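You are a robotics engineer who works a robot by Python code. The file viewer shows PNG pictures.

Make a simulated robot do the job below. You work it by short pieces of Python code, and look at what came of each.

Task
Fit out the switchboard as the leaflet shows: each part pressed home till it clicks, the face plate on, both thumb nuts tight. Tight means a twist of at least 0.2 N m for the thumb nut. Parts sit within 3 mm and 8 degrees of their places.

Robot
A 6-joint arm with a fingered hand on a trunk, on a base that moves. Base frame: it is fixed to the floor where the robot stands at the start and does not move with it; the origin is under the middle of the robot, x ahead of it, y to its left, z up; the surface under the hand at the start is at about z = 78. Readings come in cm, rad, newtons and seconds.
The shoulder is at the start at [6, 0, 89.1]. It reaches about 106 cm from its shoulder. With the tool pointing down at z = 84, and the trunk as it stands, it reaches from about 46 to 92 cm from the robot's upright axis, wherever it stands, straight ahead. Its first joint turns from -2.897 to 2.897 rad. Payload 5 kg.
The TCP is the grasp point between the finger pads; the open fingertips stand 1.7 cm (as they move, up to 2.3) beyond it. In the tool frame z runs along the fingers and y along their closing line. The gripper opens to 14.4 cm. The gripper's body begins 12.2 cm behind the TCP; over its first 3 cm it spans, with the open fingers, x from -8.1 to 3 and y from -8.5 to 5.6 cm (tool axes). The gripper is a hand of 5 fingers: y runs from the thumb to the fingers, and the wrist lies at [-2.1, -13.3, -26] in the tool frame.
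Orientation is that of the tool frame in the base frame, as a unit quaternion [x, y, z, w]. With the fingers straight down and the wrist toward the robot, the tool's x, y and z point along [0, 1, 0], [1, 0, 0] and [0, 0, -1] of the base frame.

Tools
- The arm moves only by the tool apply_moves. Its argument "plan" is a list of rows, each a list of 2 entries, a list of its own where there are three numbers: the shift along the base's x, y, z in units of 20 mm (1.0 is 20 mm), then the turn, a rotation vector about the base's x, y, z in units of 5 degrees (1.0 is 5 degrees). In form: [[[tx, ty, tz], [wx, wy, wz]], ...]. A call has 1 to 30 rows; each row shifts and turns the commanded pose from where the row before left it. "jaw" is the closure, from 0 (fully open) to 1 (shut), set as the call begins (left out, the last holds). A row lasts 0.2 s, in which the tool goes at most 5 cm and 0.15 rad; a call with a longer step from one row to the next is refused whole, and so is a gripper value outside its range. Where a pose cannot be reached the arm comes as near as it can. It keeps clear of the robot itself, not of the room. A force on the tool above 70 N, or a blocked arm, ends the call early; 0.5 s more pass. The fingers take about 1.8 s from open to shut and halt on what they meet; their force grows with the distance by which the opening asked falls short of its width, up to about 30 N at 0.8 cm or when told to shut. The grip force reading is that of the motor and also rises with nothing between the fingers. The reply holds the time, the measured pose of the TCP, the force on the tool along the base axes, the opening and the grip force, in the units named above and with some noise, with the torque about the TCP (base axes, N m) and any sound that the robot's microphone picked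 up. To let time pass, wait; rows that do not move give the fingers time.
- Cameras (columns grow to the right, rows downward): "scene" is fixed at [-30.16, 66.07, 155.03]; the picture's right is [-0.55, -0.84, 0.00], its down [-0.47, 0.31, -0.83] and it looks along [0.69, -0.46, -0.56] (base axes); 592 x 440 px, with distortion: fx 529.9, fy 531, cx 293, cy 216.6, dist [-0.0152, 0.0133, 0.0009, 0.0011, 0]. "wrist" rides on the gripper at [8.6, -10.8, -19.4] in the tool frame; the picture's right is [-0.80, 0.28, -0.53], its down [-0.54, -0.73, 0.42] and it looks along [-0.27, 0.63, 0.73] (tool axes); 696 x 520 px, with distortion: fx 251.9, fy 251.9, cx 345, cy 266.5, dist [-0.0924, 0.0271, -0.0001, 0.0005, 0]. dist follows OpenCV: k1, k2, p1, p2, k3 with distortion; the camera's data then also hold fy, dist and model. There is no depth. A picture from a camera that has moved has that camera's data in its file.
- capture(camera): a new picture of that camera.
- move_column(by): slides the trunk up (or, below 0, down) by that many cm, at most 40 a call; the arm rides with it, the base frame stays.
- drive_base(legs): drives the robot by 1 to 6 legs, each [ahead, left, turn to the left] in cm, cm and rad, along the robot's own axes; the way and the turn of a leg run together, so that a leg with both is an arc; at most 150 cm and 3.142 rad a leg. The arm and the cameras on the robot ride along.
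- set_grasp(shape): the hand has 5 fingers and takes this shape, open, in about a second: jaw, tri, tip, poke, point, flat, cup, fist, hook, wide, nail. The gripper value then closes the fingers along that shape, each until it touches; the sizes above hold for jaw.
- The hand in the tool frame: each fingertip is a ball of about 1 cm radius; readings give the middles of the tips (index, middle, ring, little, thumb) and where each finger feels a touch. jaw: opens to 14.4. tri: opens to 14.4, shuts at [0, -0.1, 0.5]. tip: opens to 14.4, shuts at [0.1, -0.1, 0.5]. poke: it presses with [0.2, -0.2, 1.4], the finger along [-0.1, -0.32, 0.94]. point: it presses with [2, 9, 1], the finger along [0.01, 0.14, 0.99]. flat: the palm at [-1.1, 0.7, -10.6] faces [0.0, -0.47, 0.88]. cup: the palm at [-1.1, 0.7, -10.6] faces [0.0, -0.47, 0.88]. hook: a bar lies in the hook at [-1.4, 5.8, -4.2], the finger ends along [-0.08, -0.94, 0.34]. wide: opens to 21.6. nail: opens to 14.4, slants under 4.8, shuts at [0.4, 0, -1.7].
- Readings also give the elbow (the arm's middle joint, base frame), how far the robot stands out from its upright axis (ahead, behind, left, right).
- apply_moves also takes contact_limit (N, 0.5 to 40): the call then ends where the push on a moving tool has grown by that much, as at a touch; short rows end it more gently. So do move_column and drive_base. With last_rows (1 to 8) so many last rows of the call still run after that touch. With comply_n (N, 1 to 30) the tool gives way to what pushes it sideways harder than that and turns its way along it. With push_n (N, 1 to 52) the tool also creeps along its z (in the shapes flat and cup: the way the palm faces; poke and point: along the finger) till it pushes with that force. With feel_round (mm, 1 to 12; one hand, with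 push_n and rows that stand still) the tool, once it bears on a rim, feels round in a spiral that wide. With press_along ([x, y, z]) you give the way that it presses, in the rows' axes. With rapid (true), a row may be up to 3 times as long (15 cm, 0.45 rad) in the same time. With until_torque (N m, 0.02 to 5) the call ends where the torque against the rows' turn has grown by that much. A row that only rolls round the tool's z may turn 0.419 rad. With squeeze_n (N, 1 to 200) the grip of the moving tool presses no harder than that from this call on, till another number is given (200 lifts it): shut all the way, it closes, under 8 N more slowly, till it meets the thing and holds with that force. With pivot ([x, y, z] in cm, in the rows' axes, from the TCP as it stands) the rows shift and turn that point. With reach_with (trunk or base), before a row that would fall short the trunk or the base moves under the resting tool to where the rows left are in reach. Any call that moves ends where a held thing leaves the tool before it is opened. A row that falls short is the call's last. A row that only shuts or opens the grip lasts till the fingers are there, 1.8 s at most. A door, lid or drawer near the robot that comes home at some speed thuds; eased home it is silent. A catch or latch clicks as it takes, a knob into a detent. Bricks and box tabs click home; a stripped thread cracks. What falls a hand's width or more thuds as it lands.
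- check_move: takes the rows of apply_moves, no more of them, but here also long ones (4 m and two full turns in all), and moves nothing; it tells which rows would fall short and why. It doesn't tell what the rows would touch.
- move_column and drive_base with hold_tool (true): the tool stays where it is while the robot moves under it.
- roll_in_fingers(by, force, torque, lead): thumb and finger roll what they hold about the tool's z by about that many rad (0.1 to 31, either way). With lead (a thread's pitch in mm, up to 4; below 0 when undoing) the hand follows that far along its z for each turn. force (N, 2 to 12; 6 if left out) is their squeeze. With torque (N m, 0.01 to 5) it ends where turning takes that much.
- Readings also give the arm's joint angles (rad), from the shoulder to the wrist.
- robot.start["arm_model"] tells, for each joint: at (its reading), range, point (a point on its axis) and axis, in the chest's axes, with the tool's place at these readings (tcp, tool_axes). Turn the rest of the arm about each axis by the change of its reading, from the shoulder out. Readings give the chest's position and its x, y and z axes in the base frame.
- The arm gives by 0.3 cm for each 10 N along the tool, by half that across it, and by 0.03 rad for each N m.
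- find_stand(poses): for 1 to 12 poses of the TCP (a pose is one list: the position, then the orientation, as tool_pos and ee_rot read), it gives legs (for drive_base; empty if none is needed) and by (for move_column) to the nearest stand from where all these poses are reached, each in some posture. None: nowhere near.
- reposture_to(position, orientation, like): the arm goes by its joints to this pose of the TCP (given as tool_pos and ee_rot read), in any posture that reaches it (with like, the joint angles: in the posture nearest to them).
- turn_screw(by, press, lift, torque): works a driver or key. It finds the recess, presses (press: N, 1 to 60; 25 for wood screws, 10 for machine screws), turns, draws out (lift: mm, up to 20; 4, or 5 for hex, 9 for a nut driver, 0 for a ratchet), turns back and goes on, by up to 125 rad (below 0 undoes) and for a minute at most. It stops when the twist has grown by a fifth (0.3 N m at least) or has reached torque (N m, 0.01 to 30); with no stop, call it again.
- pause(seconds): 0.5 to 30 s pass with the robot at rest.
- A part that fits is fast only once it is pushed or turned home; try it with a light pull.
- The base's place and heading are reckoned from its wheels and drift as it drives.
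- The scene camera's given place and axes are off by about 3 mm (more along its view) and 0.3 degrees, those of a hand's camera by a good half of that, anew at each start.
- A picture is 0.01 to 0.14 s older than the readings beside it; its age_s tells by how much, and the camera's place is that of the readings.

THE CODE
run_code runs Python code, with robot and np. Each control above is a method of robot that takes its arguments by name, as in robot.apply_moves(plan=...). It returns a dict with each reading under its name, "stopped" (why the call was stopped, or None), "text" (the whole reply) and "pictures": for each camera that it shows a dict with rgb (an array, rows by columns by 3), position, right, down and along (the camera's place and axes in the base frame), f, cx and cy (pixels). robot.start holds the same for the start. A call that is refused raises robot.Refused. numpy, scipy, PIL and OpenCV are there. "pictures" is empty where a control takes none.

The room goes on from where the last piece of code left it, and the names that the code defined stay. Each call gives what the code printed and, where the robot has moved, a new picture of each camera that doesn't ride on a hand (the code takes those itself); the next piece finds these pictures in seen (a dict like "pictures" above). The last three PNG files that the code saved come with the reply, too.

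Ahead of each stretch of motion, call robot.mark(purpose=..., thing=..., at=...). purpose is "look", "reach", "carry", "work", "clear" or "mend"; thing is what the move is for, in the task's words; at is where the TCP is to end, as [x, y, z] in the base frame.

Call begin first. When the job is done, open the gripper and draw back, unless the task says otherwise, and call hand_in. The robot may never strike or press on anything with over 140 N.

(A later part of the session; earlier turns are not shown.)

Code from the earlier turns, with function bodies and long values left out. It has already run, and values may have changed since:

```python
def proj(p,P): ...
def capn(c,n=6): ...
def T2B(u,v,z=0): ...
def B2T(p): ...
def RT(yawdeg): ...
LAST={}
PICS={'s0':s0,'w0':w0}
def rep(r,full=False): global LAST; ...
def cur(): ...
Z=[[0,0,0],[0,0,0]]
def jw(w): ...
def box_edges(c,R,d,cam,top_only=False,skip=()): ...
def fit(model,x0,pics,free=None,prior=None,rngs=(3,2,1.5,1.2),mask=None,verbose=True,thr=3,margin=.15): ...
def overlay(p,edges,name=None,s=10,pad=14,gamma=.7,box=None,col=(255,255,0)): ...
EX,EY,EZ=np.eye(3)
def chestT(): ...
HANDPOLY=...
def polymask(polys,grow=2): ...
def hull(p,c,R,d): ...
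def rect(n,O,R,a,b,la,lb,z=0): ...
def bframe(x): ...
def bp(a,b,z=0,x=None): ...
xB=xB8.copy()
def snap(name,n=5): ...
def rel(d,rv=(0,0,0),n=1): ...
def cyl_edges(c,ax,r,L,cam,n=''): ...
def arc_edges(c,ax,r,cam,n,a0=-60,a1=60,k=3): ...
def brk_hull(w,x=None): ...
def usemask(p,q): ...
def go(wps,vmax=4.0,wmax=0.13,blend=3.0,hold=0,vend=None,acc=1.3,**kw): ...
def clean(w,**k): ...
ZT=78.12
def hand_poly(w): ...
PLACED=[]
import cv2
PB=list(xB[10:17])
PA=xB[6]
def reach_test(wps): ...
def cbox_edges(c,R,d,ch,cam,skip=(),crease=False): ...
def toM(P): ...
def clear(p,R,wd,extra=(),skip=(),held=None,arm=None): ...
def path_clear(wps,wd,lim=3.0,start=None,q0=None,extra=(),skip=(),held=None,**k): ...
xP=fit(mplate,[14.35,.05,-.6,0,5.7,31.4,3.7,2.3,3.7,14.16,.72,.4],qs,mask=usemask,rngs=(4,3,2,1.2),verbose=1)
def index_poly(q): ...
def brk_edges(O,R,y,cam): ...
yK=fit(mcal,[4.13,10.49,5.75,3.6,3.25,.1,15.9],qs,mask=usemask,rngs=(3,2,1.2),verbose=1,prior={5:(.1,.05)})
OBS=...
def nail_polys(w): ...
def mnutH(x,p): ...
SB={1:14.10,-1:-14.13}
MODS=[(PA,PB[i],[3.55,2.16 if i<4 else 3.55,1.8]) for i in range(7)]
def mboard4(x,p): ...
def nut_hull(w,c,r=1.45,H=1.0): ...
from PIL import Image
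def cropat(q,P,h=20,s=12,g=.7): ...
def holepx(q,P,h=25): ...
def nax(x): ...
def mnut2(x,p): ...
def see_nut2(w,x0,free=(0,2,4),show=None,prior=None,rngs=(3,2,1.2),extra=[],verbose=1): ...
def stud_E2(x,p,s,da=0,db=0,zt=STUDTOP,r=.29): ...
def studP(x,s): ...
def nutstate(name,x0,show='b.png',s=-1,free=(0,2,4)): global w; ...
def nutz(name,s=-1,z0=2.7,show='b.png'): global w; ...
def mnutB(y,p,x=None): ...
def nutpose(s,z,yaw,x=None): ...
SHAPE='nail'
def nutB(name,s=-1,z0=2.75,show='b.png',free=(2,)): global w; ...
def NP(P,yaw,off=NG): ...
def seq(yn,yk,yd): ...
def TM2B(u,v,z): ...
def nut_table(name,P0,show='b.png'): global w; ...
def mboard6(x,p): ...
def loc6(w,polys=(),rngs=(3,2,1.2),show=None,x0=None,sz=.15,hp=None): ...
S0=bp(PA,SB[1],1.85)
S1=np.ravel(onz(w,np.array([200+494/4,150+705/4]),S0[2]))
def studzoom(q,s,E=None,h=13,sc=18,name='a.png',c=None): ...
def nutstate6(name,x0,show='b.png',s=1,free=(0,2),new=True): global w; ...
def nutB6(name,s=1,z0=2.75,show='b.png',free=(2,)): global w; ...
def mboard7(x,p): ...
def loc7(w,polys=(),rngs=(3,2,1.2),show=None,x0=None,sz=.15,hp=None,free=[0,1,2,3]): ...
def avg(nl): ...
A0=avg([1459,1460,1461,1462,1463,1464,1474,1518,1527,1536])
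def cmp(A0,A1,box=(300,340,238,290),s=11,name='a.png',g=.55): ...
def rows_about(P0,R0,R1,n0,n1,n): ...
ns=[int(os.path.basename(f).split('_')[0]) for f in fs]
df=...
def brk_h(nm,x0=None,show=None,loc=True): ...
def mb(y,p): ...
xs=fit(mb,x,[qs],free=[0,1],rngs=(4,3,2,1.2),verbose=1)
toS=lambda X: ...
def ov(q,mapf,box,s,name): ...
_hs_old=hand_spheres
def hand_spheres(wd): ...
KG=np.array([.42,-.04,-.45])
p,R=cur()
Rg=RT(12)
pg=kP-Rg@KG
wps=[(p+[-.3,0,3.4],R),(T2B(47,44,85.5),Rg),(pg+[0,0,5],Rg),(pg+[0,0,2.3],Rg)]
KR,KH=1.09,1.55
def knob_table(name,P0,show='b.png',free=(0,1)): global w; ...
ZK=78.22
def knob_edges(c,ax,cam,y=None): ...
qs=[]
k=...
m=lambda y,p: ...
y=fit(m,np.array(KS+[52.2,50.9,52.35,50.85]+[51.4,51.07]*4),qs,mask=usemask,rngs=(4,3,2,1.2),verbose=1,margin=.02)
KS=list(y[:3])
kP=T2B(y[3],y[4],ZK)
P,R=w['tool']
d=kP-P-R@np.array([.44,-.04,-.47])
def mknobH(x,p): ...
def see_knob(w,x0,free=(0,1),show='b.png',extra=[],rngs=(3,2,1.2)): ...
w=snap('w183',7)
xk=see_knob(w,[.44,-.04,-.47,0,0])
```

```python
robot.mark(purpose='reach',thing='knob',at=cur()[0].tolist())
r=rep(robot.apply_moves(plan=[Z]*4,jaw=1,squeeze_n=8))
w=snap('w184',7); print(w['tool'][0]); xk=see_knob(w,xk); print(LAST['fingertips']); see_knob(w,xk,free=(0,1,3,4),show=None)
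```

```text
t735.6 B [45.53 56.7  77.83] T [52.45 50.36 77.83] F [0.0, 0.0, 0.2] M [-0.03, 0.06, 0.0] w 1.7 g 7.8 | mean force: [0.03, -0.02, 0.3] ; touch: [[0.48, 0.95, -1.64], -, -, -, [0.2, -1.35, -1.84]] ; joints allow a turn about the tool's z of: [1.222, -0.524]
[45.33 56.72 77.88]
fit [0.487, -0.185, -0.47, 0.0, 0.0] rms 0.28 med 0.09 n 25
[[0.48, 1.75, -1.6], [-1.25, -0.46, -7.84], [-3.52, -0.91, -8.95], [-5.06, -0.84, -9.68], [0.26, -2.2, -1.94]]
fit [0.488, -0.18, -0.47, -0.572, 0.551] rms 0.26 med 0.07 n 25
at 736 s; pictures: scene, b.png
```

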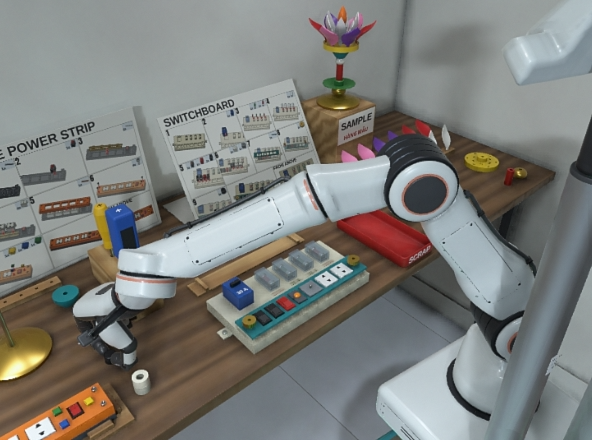

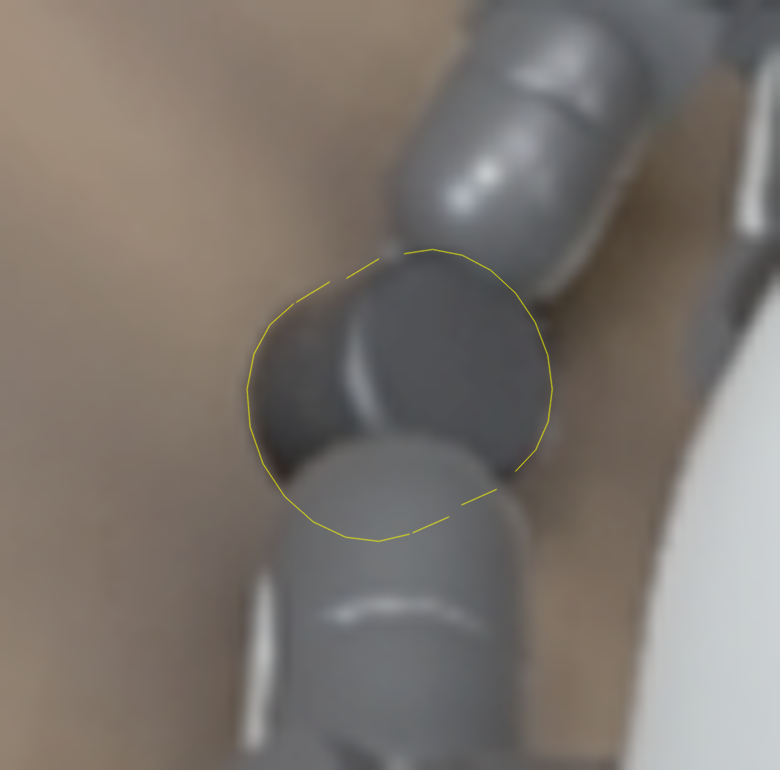

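```python
xk=np.array([.45,-.13,-.38,0,0]); p,R=cur(); Rh=RT(-25); ph=bp(PA,PB[4],4.1)-Rh@xk[:3]; print(B2T(ph))
wps=[(p+[0,0,4.5],R),(T2B(44,38,86.3),RT(0)),(T2B(39.3,19,86.3),RT(-22)),(ph,Rh)]
path_clear(wps,1.7,lim=3,held=[(.45,-.1,-1.1,1.4)],vmax=4,blend=2.2,acc=1.0,vend=.9); print(reach_test(wps))
robot.mark(purpose='carry',thing='knob',at=(ph-[0,0,2.2]).tolist())
r=go(wps,vmax=4,blend=2.2,acc=1.0,vend=.9)
w=snap('w185',7); xk=see_knob(w,xk,show=None)
overlay(w,mboard6(xB,clean(w))+brk_edges(*bframe(xB),yK,w['position'])+mknobH(xk,w),'a.png',s=3,pad=10,gamma=.9)
Image.fromarray(cv2.resize((255*(w['rgb'][255:375,280:400]/255.)**.6).astype(np.uint8),None,fx=8,fy=8,interpolation=cv2.INTER_CUBIC)).save('b.png')
```

```text
[38.98 12.11 84.22]
15 rows; min q2 -0.40 min|q6| 0.86 ik 0.0; {'table': (0.2, 41, 1), 'modules': (1.4, 41, 15), 'strip': (1.9, 6, 1), 'drivers': (2.4, 15, 1), 'nutL': (2.6, 41, 9), 'bobbin': (2.9, 8, 1), 'breaker': (2.9, 0, 9)}
every row is in reach
t739.9 B [36.96 16.92 84.1 ] T [38.83 12.02 84.1 ] F [0.4, 0.4, -0.2] M [-0.02, -0.01, 0.01] w 1.7 g 7.9 | touch: [[0.42, 0.95, -1.59], -, -, -, [0.24, -1.21, -1.85]] ; joints allow a turn about the tool's z of: [2.967, -0.349]
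fit [0.485, -0.153, -0.38, 0.0, 0.0] rms 0.32 med 0.16 n 25
at 740 s; pictures: scene, a.png, b.png
```

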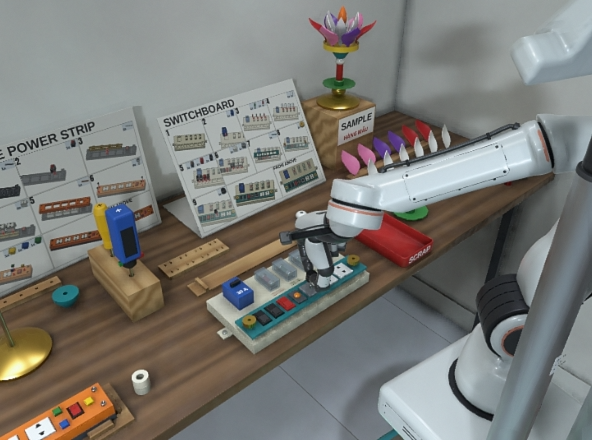

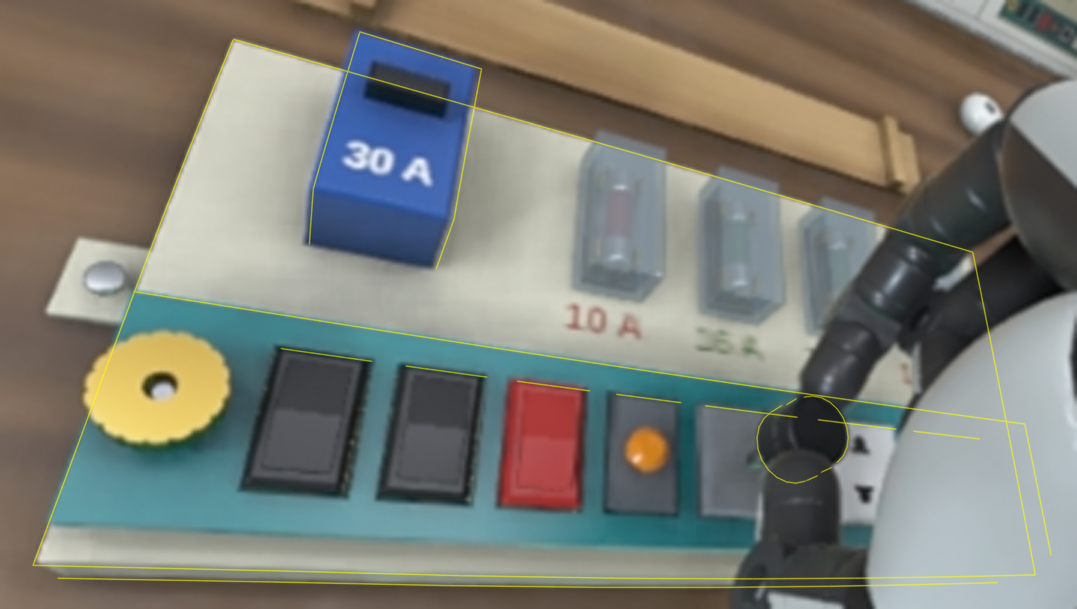

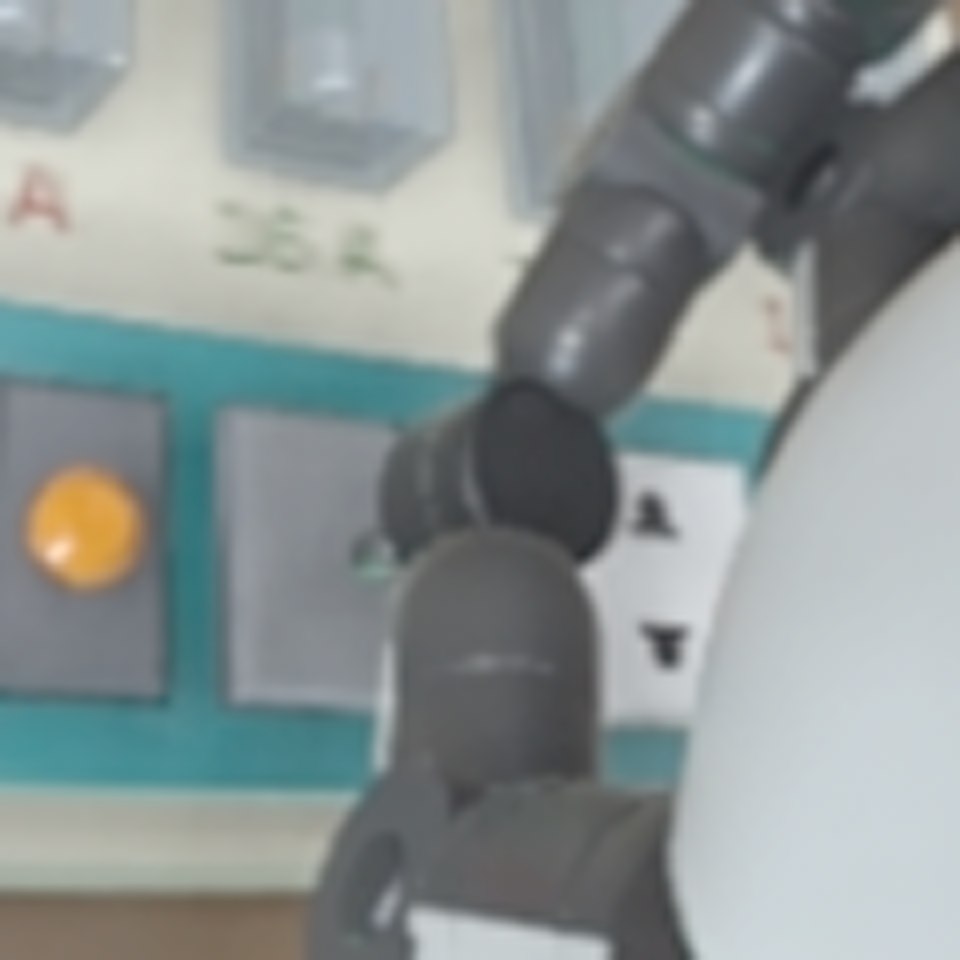

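```python
def mboard8(x,p):
    O,R=bframe(x); cam=p['position']
    E=[('B'+n,a,b) for n,a,b in box_edges(O+R@[0,0,-2.26],R,[15.89,31.8,2.26],cam) if n in('x+1t','x-1b')]+[('BL2',O+R@[-7.5,yK[6],0],O+R@[7.9,yK[6],0])]
    E+=[('P'+n,a,b) for n,a,b in rect('',O+R@[PA,0,1.29],R,0,0,xP[4],xP[5]) if n[-1] in 'F']
    E+=[('m'+n,a,b) for n,a,b in brk_edges(O,R,yK,cam)]
    for i,(a,b,D) in enumerate(MODS): E+=[('m%d'%i+n,e0,e1) for n,e0,e1 in cbox_edges(O+R@[a,b,0],R,D,.19,cam) if n[-1] in'mt']
    return E
def knob_hull(w,xk): return cv2.convexHull(proj(w,[e[1] for e in mknobH(xk,w)]).astype(np.float32))[:,0]
def loc8(w,polys=(),rngs=(3,2,1.2),x0=None,hp=None):
    x0=(xB if x0 is None else x0).copy(); O,R=bframe(x0)
    P=(nail_polys(w) if hp is None else hp)+[index_poly(w)]+[hull(w,O+R@[a,b,0],R,D) for a,b,D in PLACED[:4]]+[hull(w,O+R@[0,s*16.9,-2.2],R,[3,2.5,.6]) for s in(1,-1)]+[hull(w,O+R@[5.6,10.49,3.2],R,[1.2,2.6,.9])]+[nut_hull(w,bp(PA,SB[s],1.8,x0),1.5,1.2) for s in(1,-1)]+list(polys)
    q=clean(w); m1=polymask(P,2); P=P+[brk_hull(w,x0)]; m2=polymask(P+[hull(w,O+R@[PA,0,.7],R,[5.9,31.4,.7])],2); m3=polymask(P+[hull(w,O+R@[a,b,1.3],R,[D[0],D[1],.7]) for a,b,D in MODS],2)
    def f(x,p): return [e for e in mboard8(x,p) if e[0][0]==p['part']]
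    qs=[dict(q,mask=m1,part='m'),dict(q,mask=m2,part='B'),dict(q,mask=m3,part='P')]
    x=fit(f,x0,qs,free=[0,1,2,3],mask=usemask,verbose=0,rngs=rngs,prior={0:(x0[0],.4),1:(x0[1],.4),2:(80.45,.15),3:(x0[3],.4)}); w['xB']=x
    return x
x=loc8(w,[knob_hull(w,xk)]); print(x[:4]); O,Rb=bframe(x)
def shaft_E(x,p,da=0,db=0,zt=2.7,r=.28):
    O,R=bframe(x); c=O+R@[PA+da,PB[4]+db,0]; ax=R[:,2]
    return cyl_edges(c+ax*(zt+1.8)/2,ax,r,zt-1.8,p['position'])+arc_edges(c+ax*zt,ax,r,p['position'],'t',0,360,16)+arc_edges(c+ax*1.8,ax,r,p['position'],'b',-90,90,8)
def mknob2(x,p):
    P,R=p['tool']; ax=R@nax(x); c=P+R@x[:3]-ax*1.27   # x[:3]: the point on the axis at the pinch
    return knob_edges(c,ax,p['position'])
def see_knob2(w,x0,free=(0,1,4),show='b.png',extra=[],rngs=(3,2,1.2)):
    q=clean(w); q['mask']=polymask(nail_polys(w),1)
    x=fit(mknob2,np.array(x0,float),[q],free=list(free),mask=usemask,rngs=rngs,verbose=1,margin=.02)
    if show: overlay(w,mknob2(x,q)+extra,show,s=12,pad=14,gamma=.55)
    return x
for nm in ('w183','w184','w185'):
    for ty in (0,8): print(nm,end=' '); xk2=see_knob2(PICS[nm],[.45,-.12,-1.65,0,ty],show=None)
xk2=see_knob2(w,xk2,extra=shaft_E(x,w)+rect('d',O+Rb@[PA,PB[4],1.8],Rb,0,0,3.17,3.17)+rect('d',O+Rb@[PA,PB[4],1.29],Rb,0,0,3.55,3.55))
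ims=[cv2.resize((255*(q['rgb'][290:335,322:367]/200.).clip(0,1)**.55).astype(np.uint8),None,fx=11,fy=11,interpolation=cv2.INTER_CUBIC) for q in (PICS['w184'],w)]
Image.fromarray(np.hstack(ims)).save('a.png')
```

```text
[43.65 14.3  80.42 -0.5 ]
w183 fit [0.387, -0.032, -1.65, 0.0, 3.833] rms 0.26 med 0.18 n 34
w183 fit [0.381, -0.04, -1.65, 0.0, 4.395] rms 0.24 med 0.20 n 37
w184 fit [0.424, -0.144, -1.65, 0.0, 1.743] rms 0.24 med 0.08 n 25
w184 fit [0.424, -0.142, -1.65, 0.0, 1.8] rms 0.23 med 0.09 n 25
w185 fit [0.484, -0.152, -1.65, 0.0, 0.112] rms 0.34 med 0.18 n 25
w185 fit [0.484, -0.154, -1.65, 0.0, 0.078] rms 0.33 med 0.17 n 25
fit [0.483, -0.152, -1.65, 0.0, 0.157] rms 0.33 med 0.16 n 25
at 740 s; pictures: b.png, a.png
```

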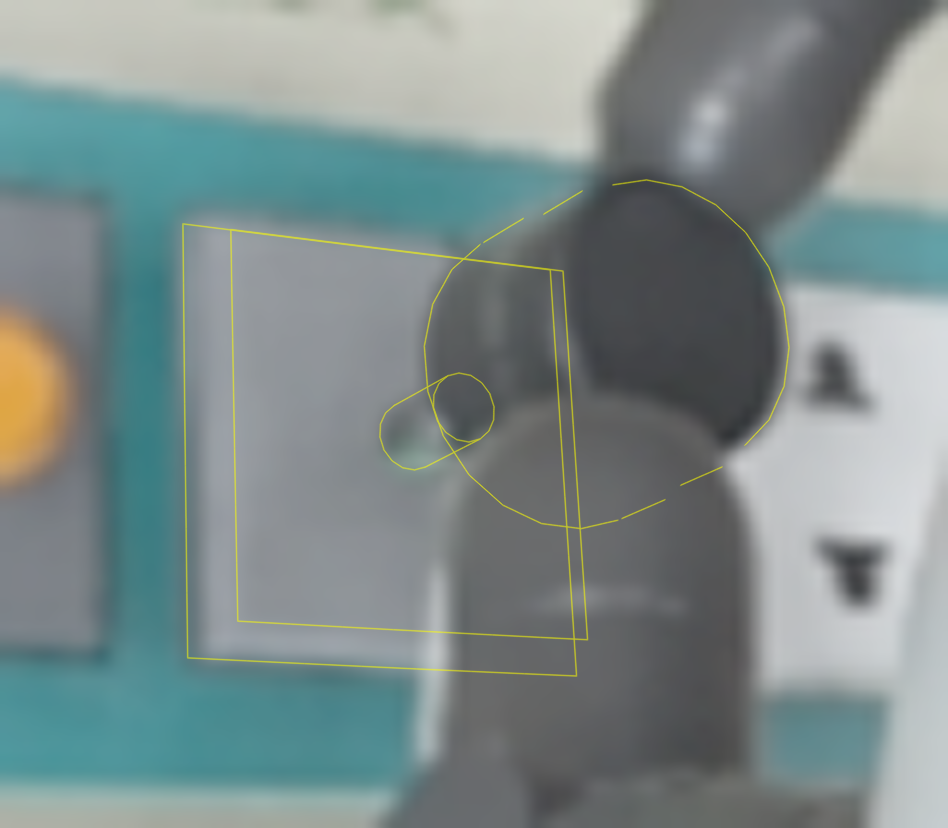

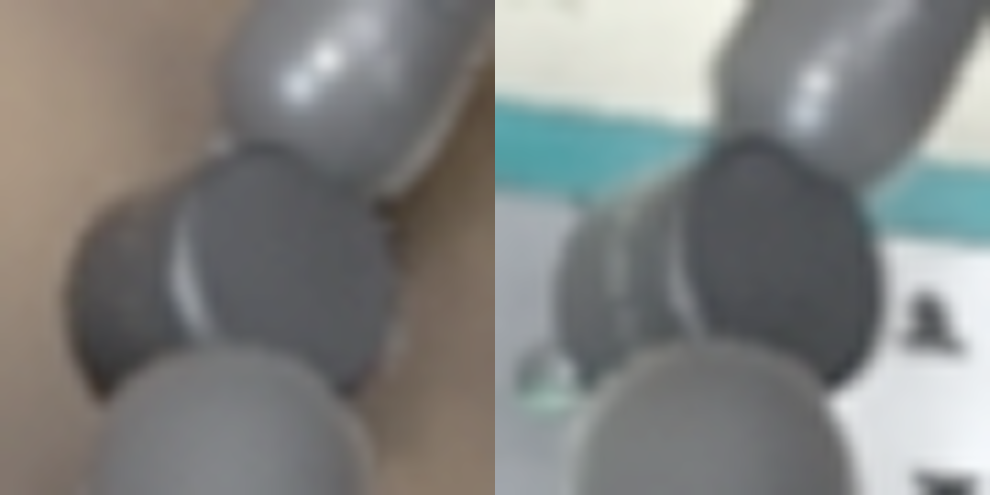

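```python
KB=np.array([.47,-.09,-.33]); SHT=2.7
def knob_off(w):
    P,R=w['tool']; x=loc8(w,[knob_hull(w,xk)]); d=bp(PA,PB[4],SHT,x)-(P+R@KB); print('board',x[:4],'shaft top - knob underside',d.round(3)); return d
d=knob_off(w)+[0,0,.28]
robot.mark(purpose='carry',thing='knob',at=(cur()[0]+d-[0,0,1.1]).tolist())
r=rep(robot.apply_moves(plan=rel([d[0]*.7,d[1]*.7,d[2]*.55])+rel([d[0]*.3,d[1]*.3,d[2]*.45]),squeeze_n=11))
w=snap('w186',7); d=knob_off(w); x=w['xB']; O,Rb=bframe(x)
xk2=see_knob2(w,xk2,extra=shaft_E(x,w)+rect('d',O+Rb@[PA,PB[4],1.29],Rb,0,0,3.55,3.55))
```

```text
board [43.65 14.3  80.42 -0.5 ] shaft top - knob underside [ 0.1   0.04 -1.41]
t740.7 B [37.15 17.04 83.01] T [39.04 12.11 83.01] F [1.0, -0.4, 0.0] M [-0.04, 0.01, -0.02] w 1.58 g 11.3 | touch: [[0.51, 1.01, -1.44], -, -, -, [0.32, -1.24, -1.59]] ; joints allow a turn about the tool's z of: [2.967, -0.349]
board [43.61 14.27 80.48 -0.44] shaft top - knob underside [-0.01 -0.02 -0.24]
fit [0.487, -0.142, -1.65, 0.0, 1.059] rms 0.15 med 0.08 n 24
at 741 s; pictures: scene, b.png
```

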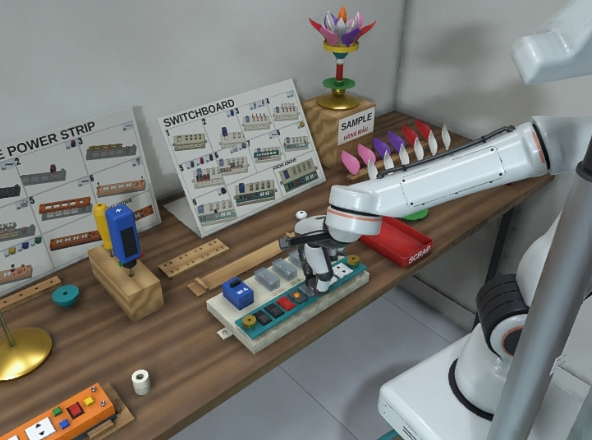

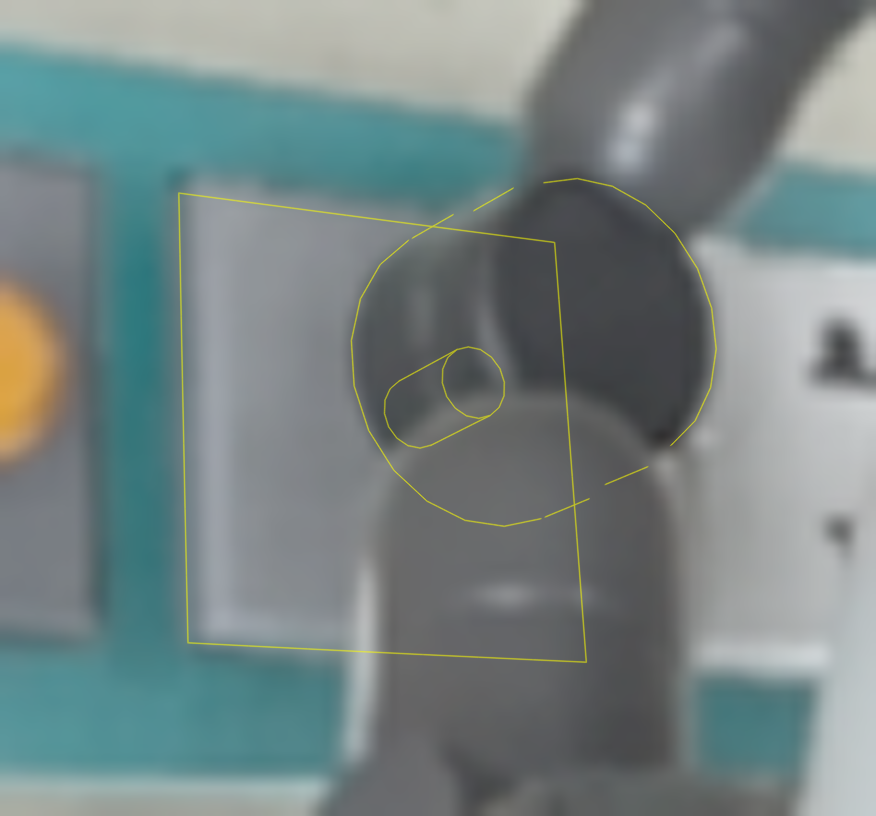

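```python
robot.mark(purpose='work',thing='knob',at=(cur()[0]+[0,0,-1.1]).tolist())
r=rep(robot.apply_moves(plan=rel([-.01,-.02,-.6],n=3),contact_limit=2.5))
w=snap('w187',7); d=knob_off(w); x=w['xB']; O,Rb=bframe(x)
xk2=see_knob2(w,xk2,extra=shaft_E(x,w)+rect('d',O+Rb@[PA,PB[4],1.29],Rb,0,0,3.55,3.55))
```

```text
t742.1 B [37.25 17.12 82.75] T [39.14 12.18 82.75] F [0.1, 0.3, 0.2] M [0.03, 0.03, 0.03] w 1.56 g 11.2 | touch: [[0.48, 1.03, -1.55], -, -, -, [0.31, -1.24, -1.71]] ; joints allow a turn about the tool's z of: [2.967, -0.349] ; stopped in row 3: the force on the tool changed by as much as was asked; the commanded pose now lies on the row's line, as far along as the tool got
board [43.62 14.27 80.41 -0.43] shaft top - knob underside [-0.1  -0.03  0.16]
fit [0.488, -0.144, -1.65, 0.0, 0.355] rms 0.11 med 0.09 n 23
at 742 s; pictures: scene, b.png
```

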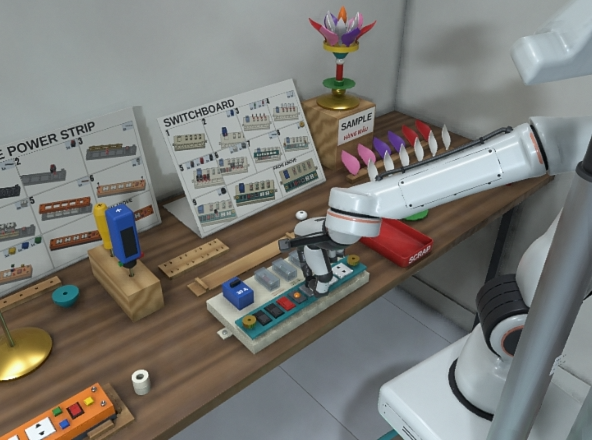

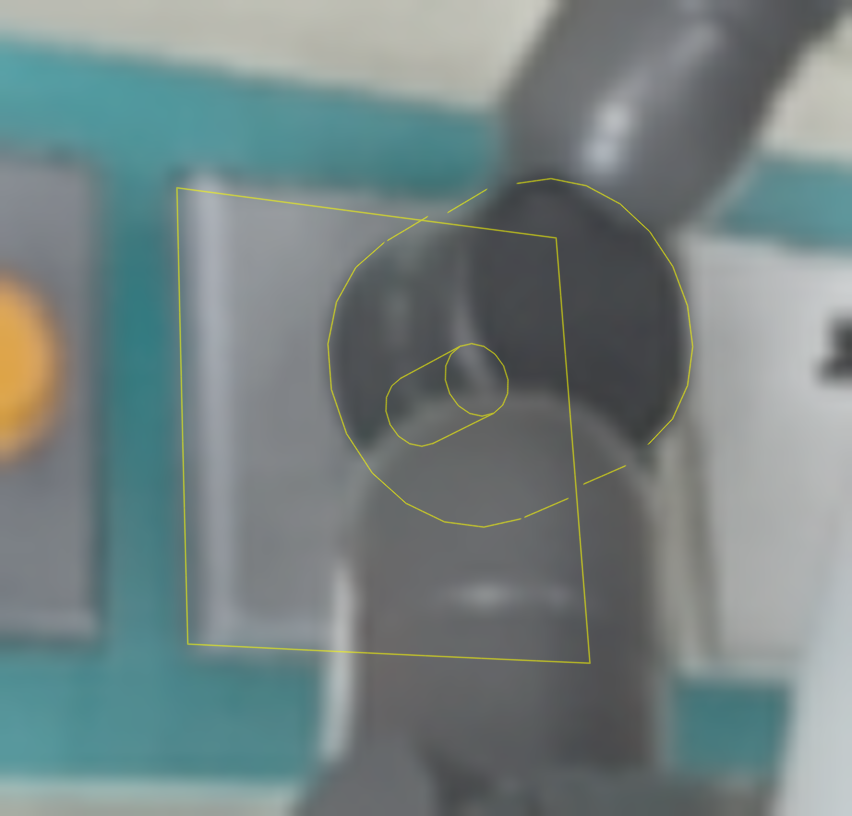

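```python
robot.mark(purpose='work',thing='knob',at=(cur()[0]+[-.1,-.03,-.7]).tolist())
r=rep(robot.apply_moves(plan=rel([-.11,-.03,.03])))
w=snap('w188',7); d=knob_off(w)
if np.linalg.norm(d[:2])<.09:
    r=rep(robot.apply_moves(plan=rel([d[0],d[1],0])+[Z]*6,push_n=10,press_along=[0,0,-1]))
    w=snap('w189',7); d=knob_off(w)
x=w['xB']; O,Rb=bframe(x)
xk2=see_knob2(w,xk2,extra=shaft_E(x,w)+rect('d',O+Rb@[PA,PB[4],1.29],Rb,0,0,3.55,3.55))
```

```text
t742.5 B [37.18 17.1  82.72] T [39.07 12.17 82.72] F [0.6, 0.8, 0.7] M [0.01, -0.01, 0.0] w 1.56 g 10.9 | touch: [[0.53, 1.03, -1.51], -, -, -, [0.29, -1.17, -1.62]] ; joints allow a turn about the tool's z of: [2.967, -0.349]
board [43.68 14.36 80.4  -0.37] shaft top - knob underside [-0.   -0.02  0.12]
t744.2 B [37.21 17.08 81.86] T [39.1  12.15 81.86] F [-2.0, -0.8, 9.2] M [0.04, 0.0, -0.01] w 1.68 g 11.6 | mean force: [-1.15, 0.06, 7.38] ; touch: [[0.45, 0.92, -1.52], -, -, -, [0.29, -1.32, -1.59]] ; joints allow a turn about the tool's z of: [2.967, -0.349] ; heard: snap
board [43.63 14.32 80.49 -0.34] shaft top - knob underside [-0.03 -0.05  1.06]
fit [0.417, -0.072, -1.65, 0.0, 0.124] rms 0.33 med 0.15 n 23
at 744 s; pictures: scene, b.png
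```

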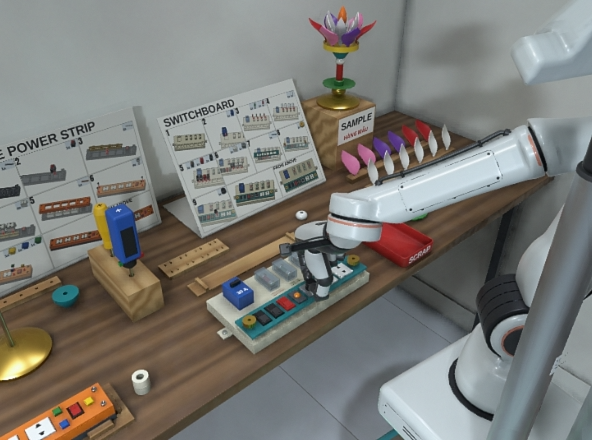

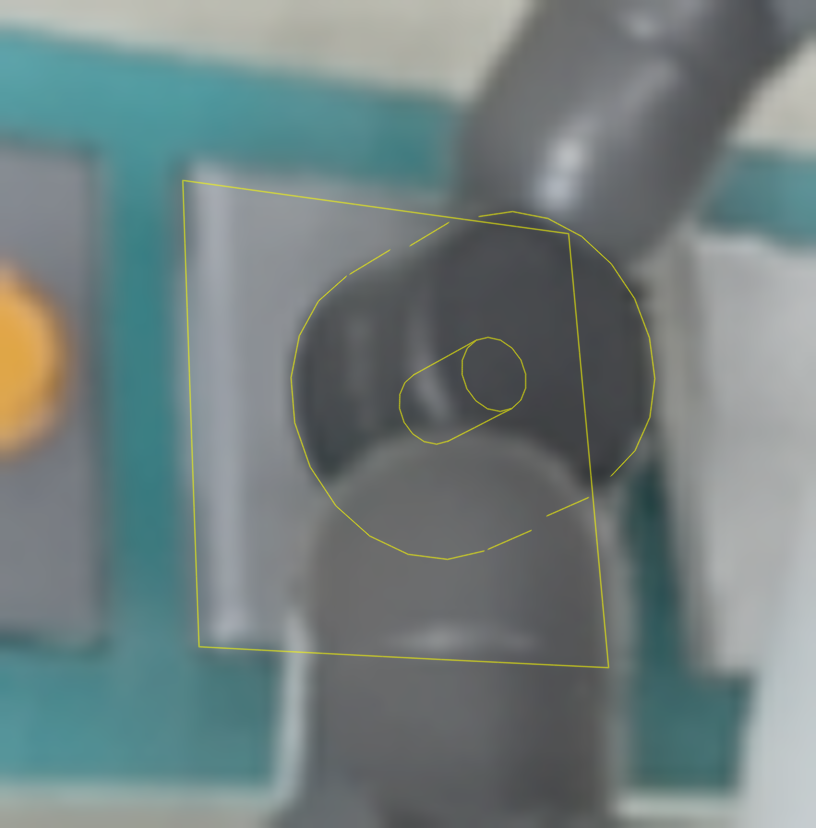

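```python
p,R=cur(); fz=max(0,LAST['wrist_force'][2]); pe=p+T2B(1.5,1.5,0)-T2B(0,0,0)+[0,0,15]
robot.mark(purpose='clear',thing='knob',at=pe.tolist())
rows=rel([0,0,fz/24])+[Z]+rel([0,0,.8])+rel([0,0,1.6])
print(robot.check_move(plan=rows)['text'][:30], reach_test([(p+[0,0,3],R),(pe,RT(-35))]))
r=rep(robot.apply_moves(plan=rows,jaw=jw(3.2),squeeze_n=200))
r=go([(cur()[0]+[0,0,3],R),(pe,RT(-35))],vmax=3.5,blend=1.5,acc=1.5,jaw=0)
w=snap('w190',7)
Image.fromarray(cv2.resize(w['rgb'].astype(np.uint8),None,fx=1.7,fy=1.7,interpolation=cv2.INTER_CUBIC)).save('a.png')
sc=capn('scene',12)
Image.fromarray(cv2.resize((255*(sc['rgb'][225:365,195:385]/255.)**.8).astype(np.uint8),None,fx=6,fy=6,interpolation=cv2.INTER_CUBIC)).save('b.png')
```

```text
every row is in reach
fingerti every row is in reach
t745.5 B [37.15 17.14 84.09] T [39.05 12.21 84.09] F [0.0, 0.4, -0.6] M [-0.01, -0.01, -0.02] w 3.11 g 0.0 | joints allow a turn about the tool's z of: [2.967, -0.349]
t747.2 B [38.38 18.55 96.84] T [40.45 13.45 96.84] F [-0.6, 0.4, -0.6] M [-0.01, -0.03, 0.02] w 13.85 g 0.1 | joints allow a turn about the tool's z of: [1.571, -0.524]
at 747 s; pictures: scene, a.png, b.png
```

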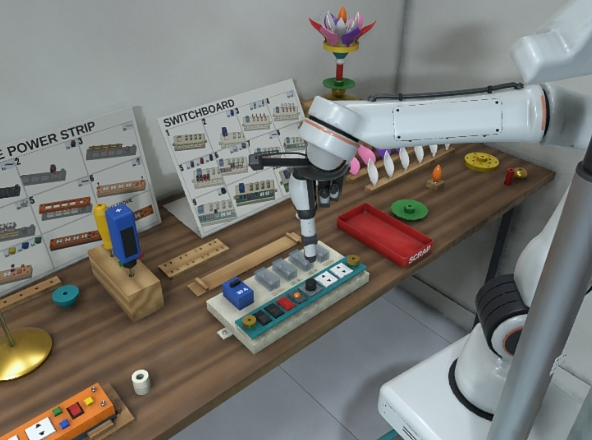

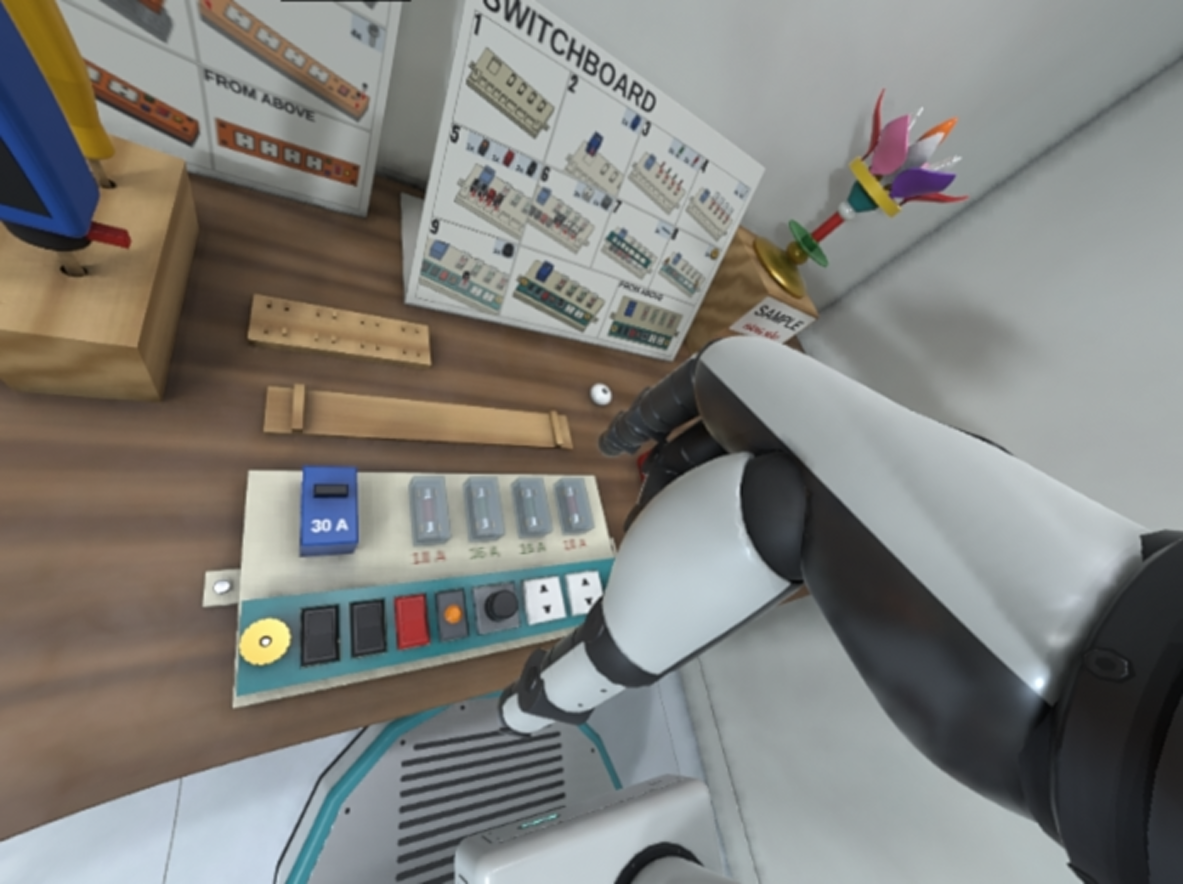

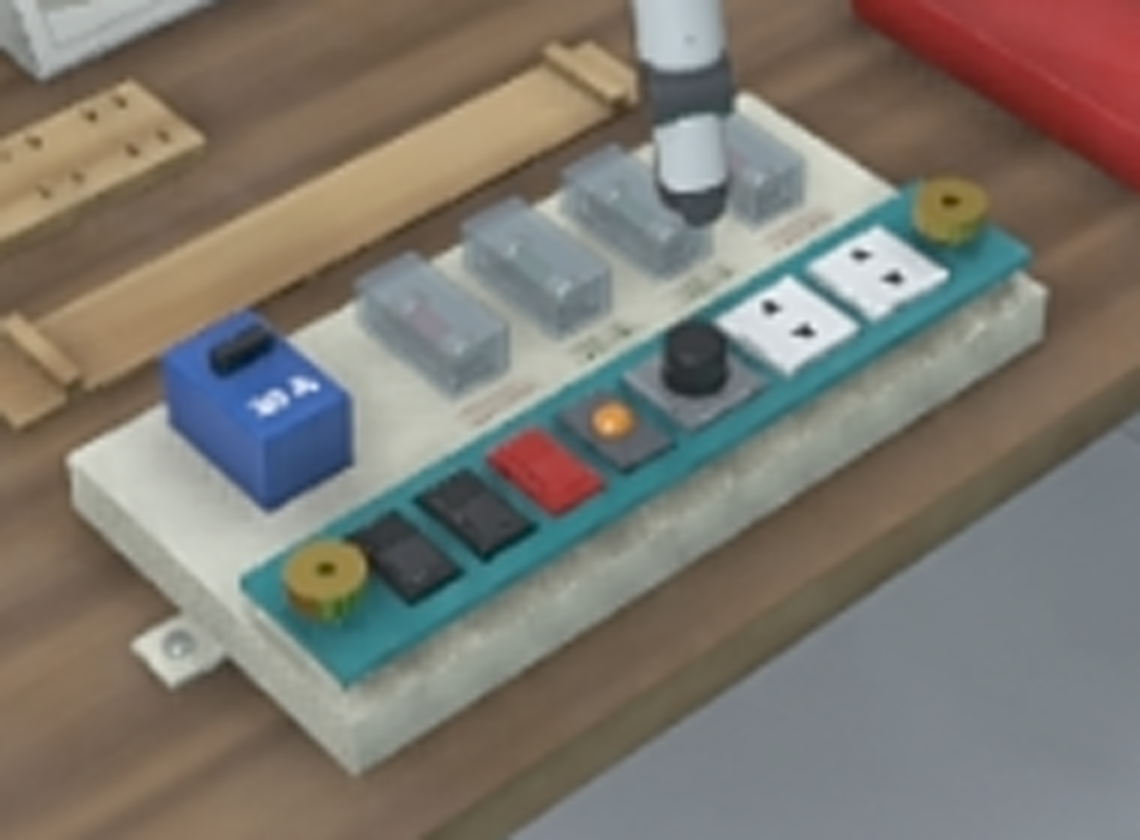

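```python
qs=clean(sc); O,Rb=bframe(xs)
hm=[np.array([(296,150),(322,150),(322,266),(300,266)],float)]
qs['mask']=polymask(hm+[nut_hull(sc,bp(PA,SB[s],1.8,xs),1.5,1.2) for s in(1,-1)],1)
def mb(y,p): return [e for e in mboard7(y,p) if e[0] in('Bx-1t','Bx-1b','By+1b','By+1t','By-1t','PF','PL','PR') or e[0][0]=='m']
xs2=fit(mb,xs,[qs],free=[0,1,2,3],mask=usemask,rngs=(3,2,1.2),verbose=0,prior={2:(80.4,.05)}); print(xs2[:4])
q=clean(sc); q['xB']=xs2; q['mask']=polymask(hm,1); E=[]
for s in (1,-1):
    y=fit(mnutB,np.array([PA,14.12*s,2.4,0,0]),[q],free=[2],mask=usemask,rngs=(2,1.5,1.0),verbose=1,margin=.02); E+=mnutB(y,q)
O,Rb=bframe(xs2)
mk=lambda y,p: knob_edges(O+Rb@y[:3],Rb[:,2],p['position'])
y=fit(mk,np.array([PA,PB[4],1.9]),[q],free=[2],mask=usemask,rngs=(2,1.5,1.0),verbose=1,margin=.02); E+=mk(y,q)
overlay(sc,E+mb(xs2,q),'a.png',s=6,pad=6,gamma=.8)
# the same from the hand camera
x=loc8(w,hp=[hand_poly(w)[0],np.array([(290,380),(360,345),(400,400),(300,440)],float)]); print(x[:4]); O,Rb=bframe(x); q=clean(w); q['xB']=x; q['mask']=polymask([hand_poly(w)[0]],1)
fit(mnutB,np.array([PA,14.12,2.4,0,0]),[q],free=[0,1,3,4],mask=usemask,rngs=(3,2,1.0),verbose=1,margin=.02)
fit(mk,np.array([PA,PB[4],1.85]),[q],free=[0,1],mask=usemask,rngs=(3,2,1.0),verbose=1,margin=.02)
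S0=avg([n for n in ns[:3]]); S1=sc['rgb'].astype(float); k=np.median(S0/(S1+1e-6))
df=(128+(S1*k-S0)*1.5).clip(0,255)
Image.fromarray(cv2.resize(np.vstack([S0,df]).astype(np.uint8),None,fx=1.45,fy=1.45,interpolation=cv2.INTER_CUBIC)).save('b.png')
cmp(A0,S1,box=(240,345,212,375),s=3.5,name='c.png')
```

```text
[43.09 14.74 80.68  0.26]
fit [-4.506, 14.12, 2.434, 0.0, 0.0] rms 0.35 med 0.16 n 65
fit [-4.506, -14.12, 2.438, 0.0, 0.0] rms 0.27 med 0.14 n 66
fit [-4.506, -1.659, 1.798] rms 0.25 med 0.14 n 45
[43.6  14.22 80.29 -0.31]
fit [-4.501, 14.129, 2.4, 1.1, -1.822] rms 0.22 med 0.14 n 94
fit [-4.532, -1.602, 1.85] rms 0.23 med 0.13 n 48
Traceback (most recent call last):
  File "code298", line 17, in <module>
    S0=avg([n for n in ns[:3]]); S1=sc['rgb'].astype(float); k=np.median(S0/(S1+1e-6))
  File "code272", line 1, in avg
    def avg(nl): return np.mean([np.array(Image.open('pics/%d_scene.png'%n).convert('RGB')).astype(float) for n in nl],0)
                                          ~~~~~~~~~~^^^^^^^^^^^^^^^^^^^^^^^
FileNotFoundError: [Errno 2] No such file or directory: 'pics/0_scene.png'
at 747 s; pictures: a.png
```

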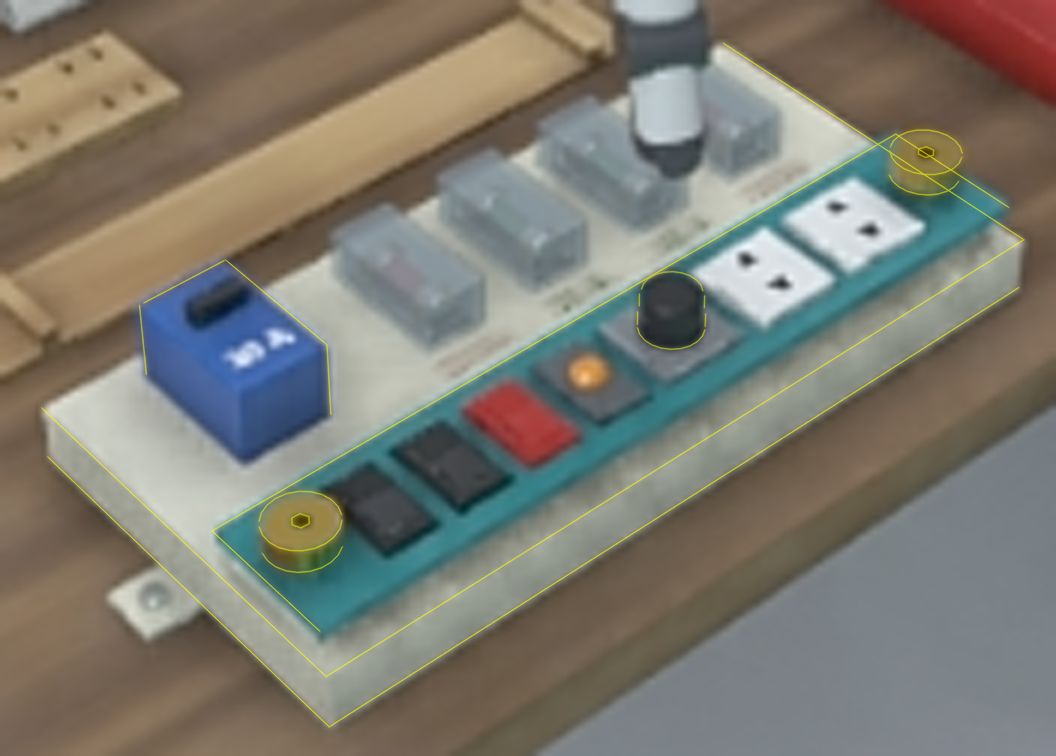

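```python
S0=robot.start['pictures']['scene']['rgb'].astype(float); S1=sc['rgb'].astype(float); k=np.median(S0/(S1+1e-6))
df=(128+(S1*k-S0)*1.5).clip(0,255)
Image.fromarray(cv2.resize(np.vstack([S0,df]).astype(np.uint8),None,fx=1.45,fy=1.45,interpolation=cv2.INTER_CUBIC)).save('b.png')
cmp(A0,S1,box=(240,345,212,375),s=3.5,name='c.png')
q=PICS['w152']; im1=cv2.resize(q['rgb'][0:60,60:220].astype(np.uint8),None,fx=6,fy=6,interpolation=cv2.INTER_CUBIC)
q=PICS['w170']; im2=cv2.resize(q['rgb'][20:130,262:422].astype(np.uint8),None,fx=6,fy=6,interpolation=cv2.INTER_CUBIC)
Image.fromarray(np.vstack([im1,im2])).save('a.png')
```

```text
at 747 s; pictures: b.png, c.png, a.png
```

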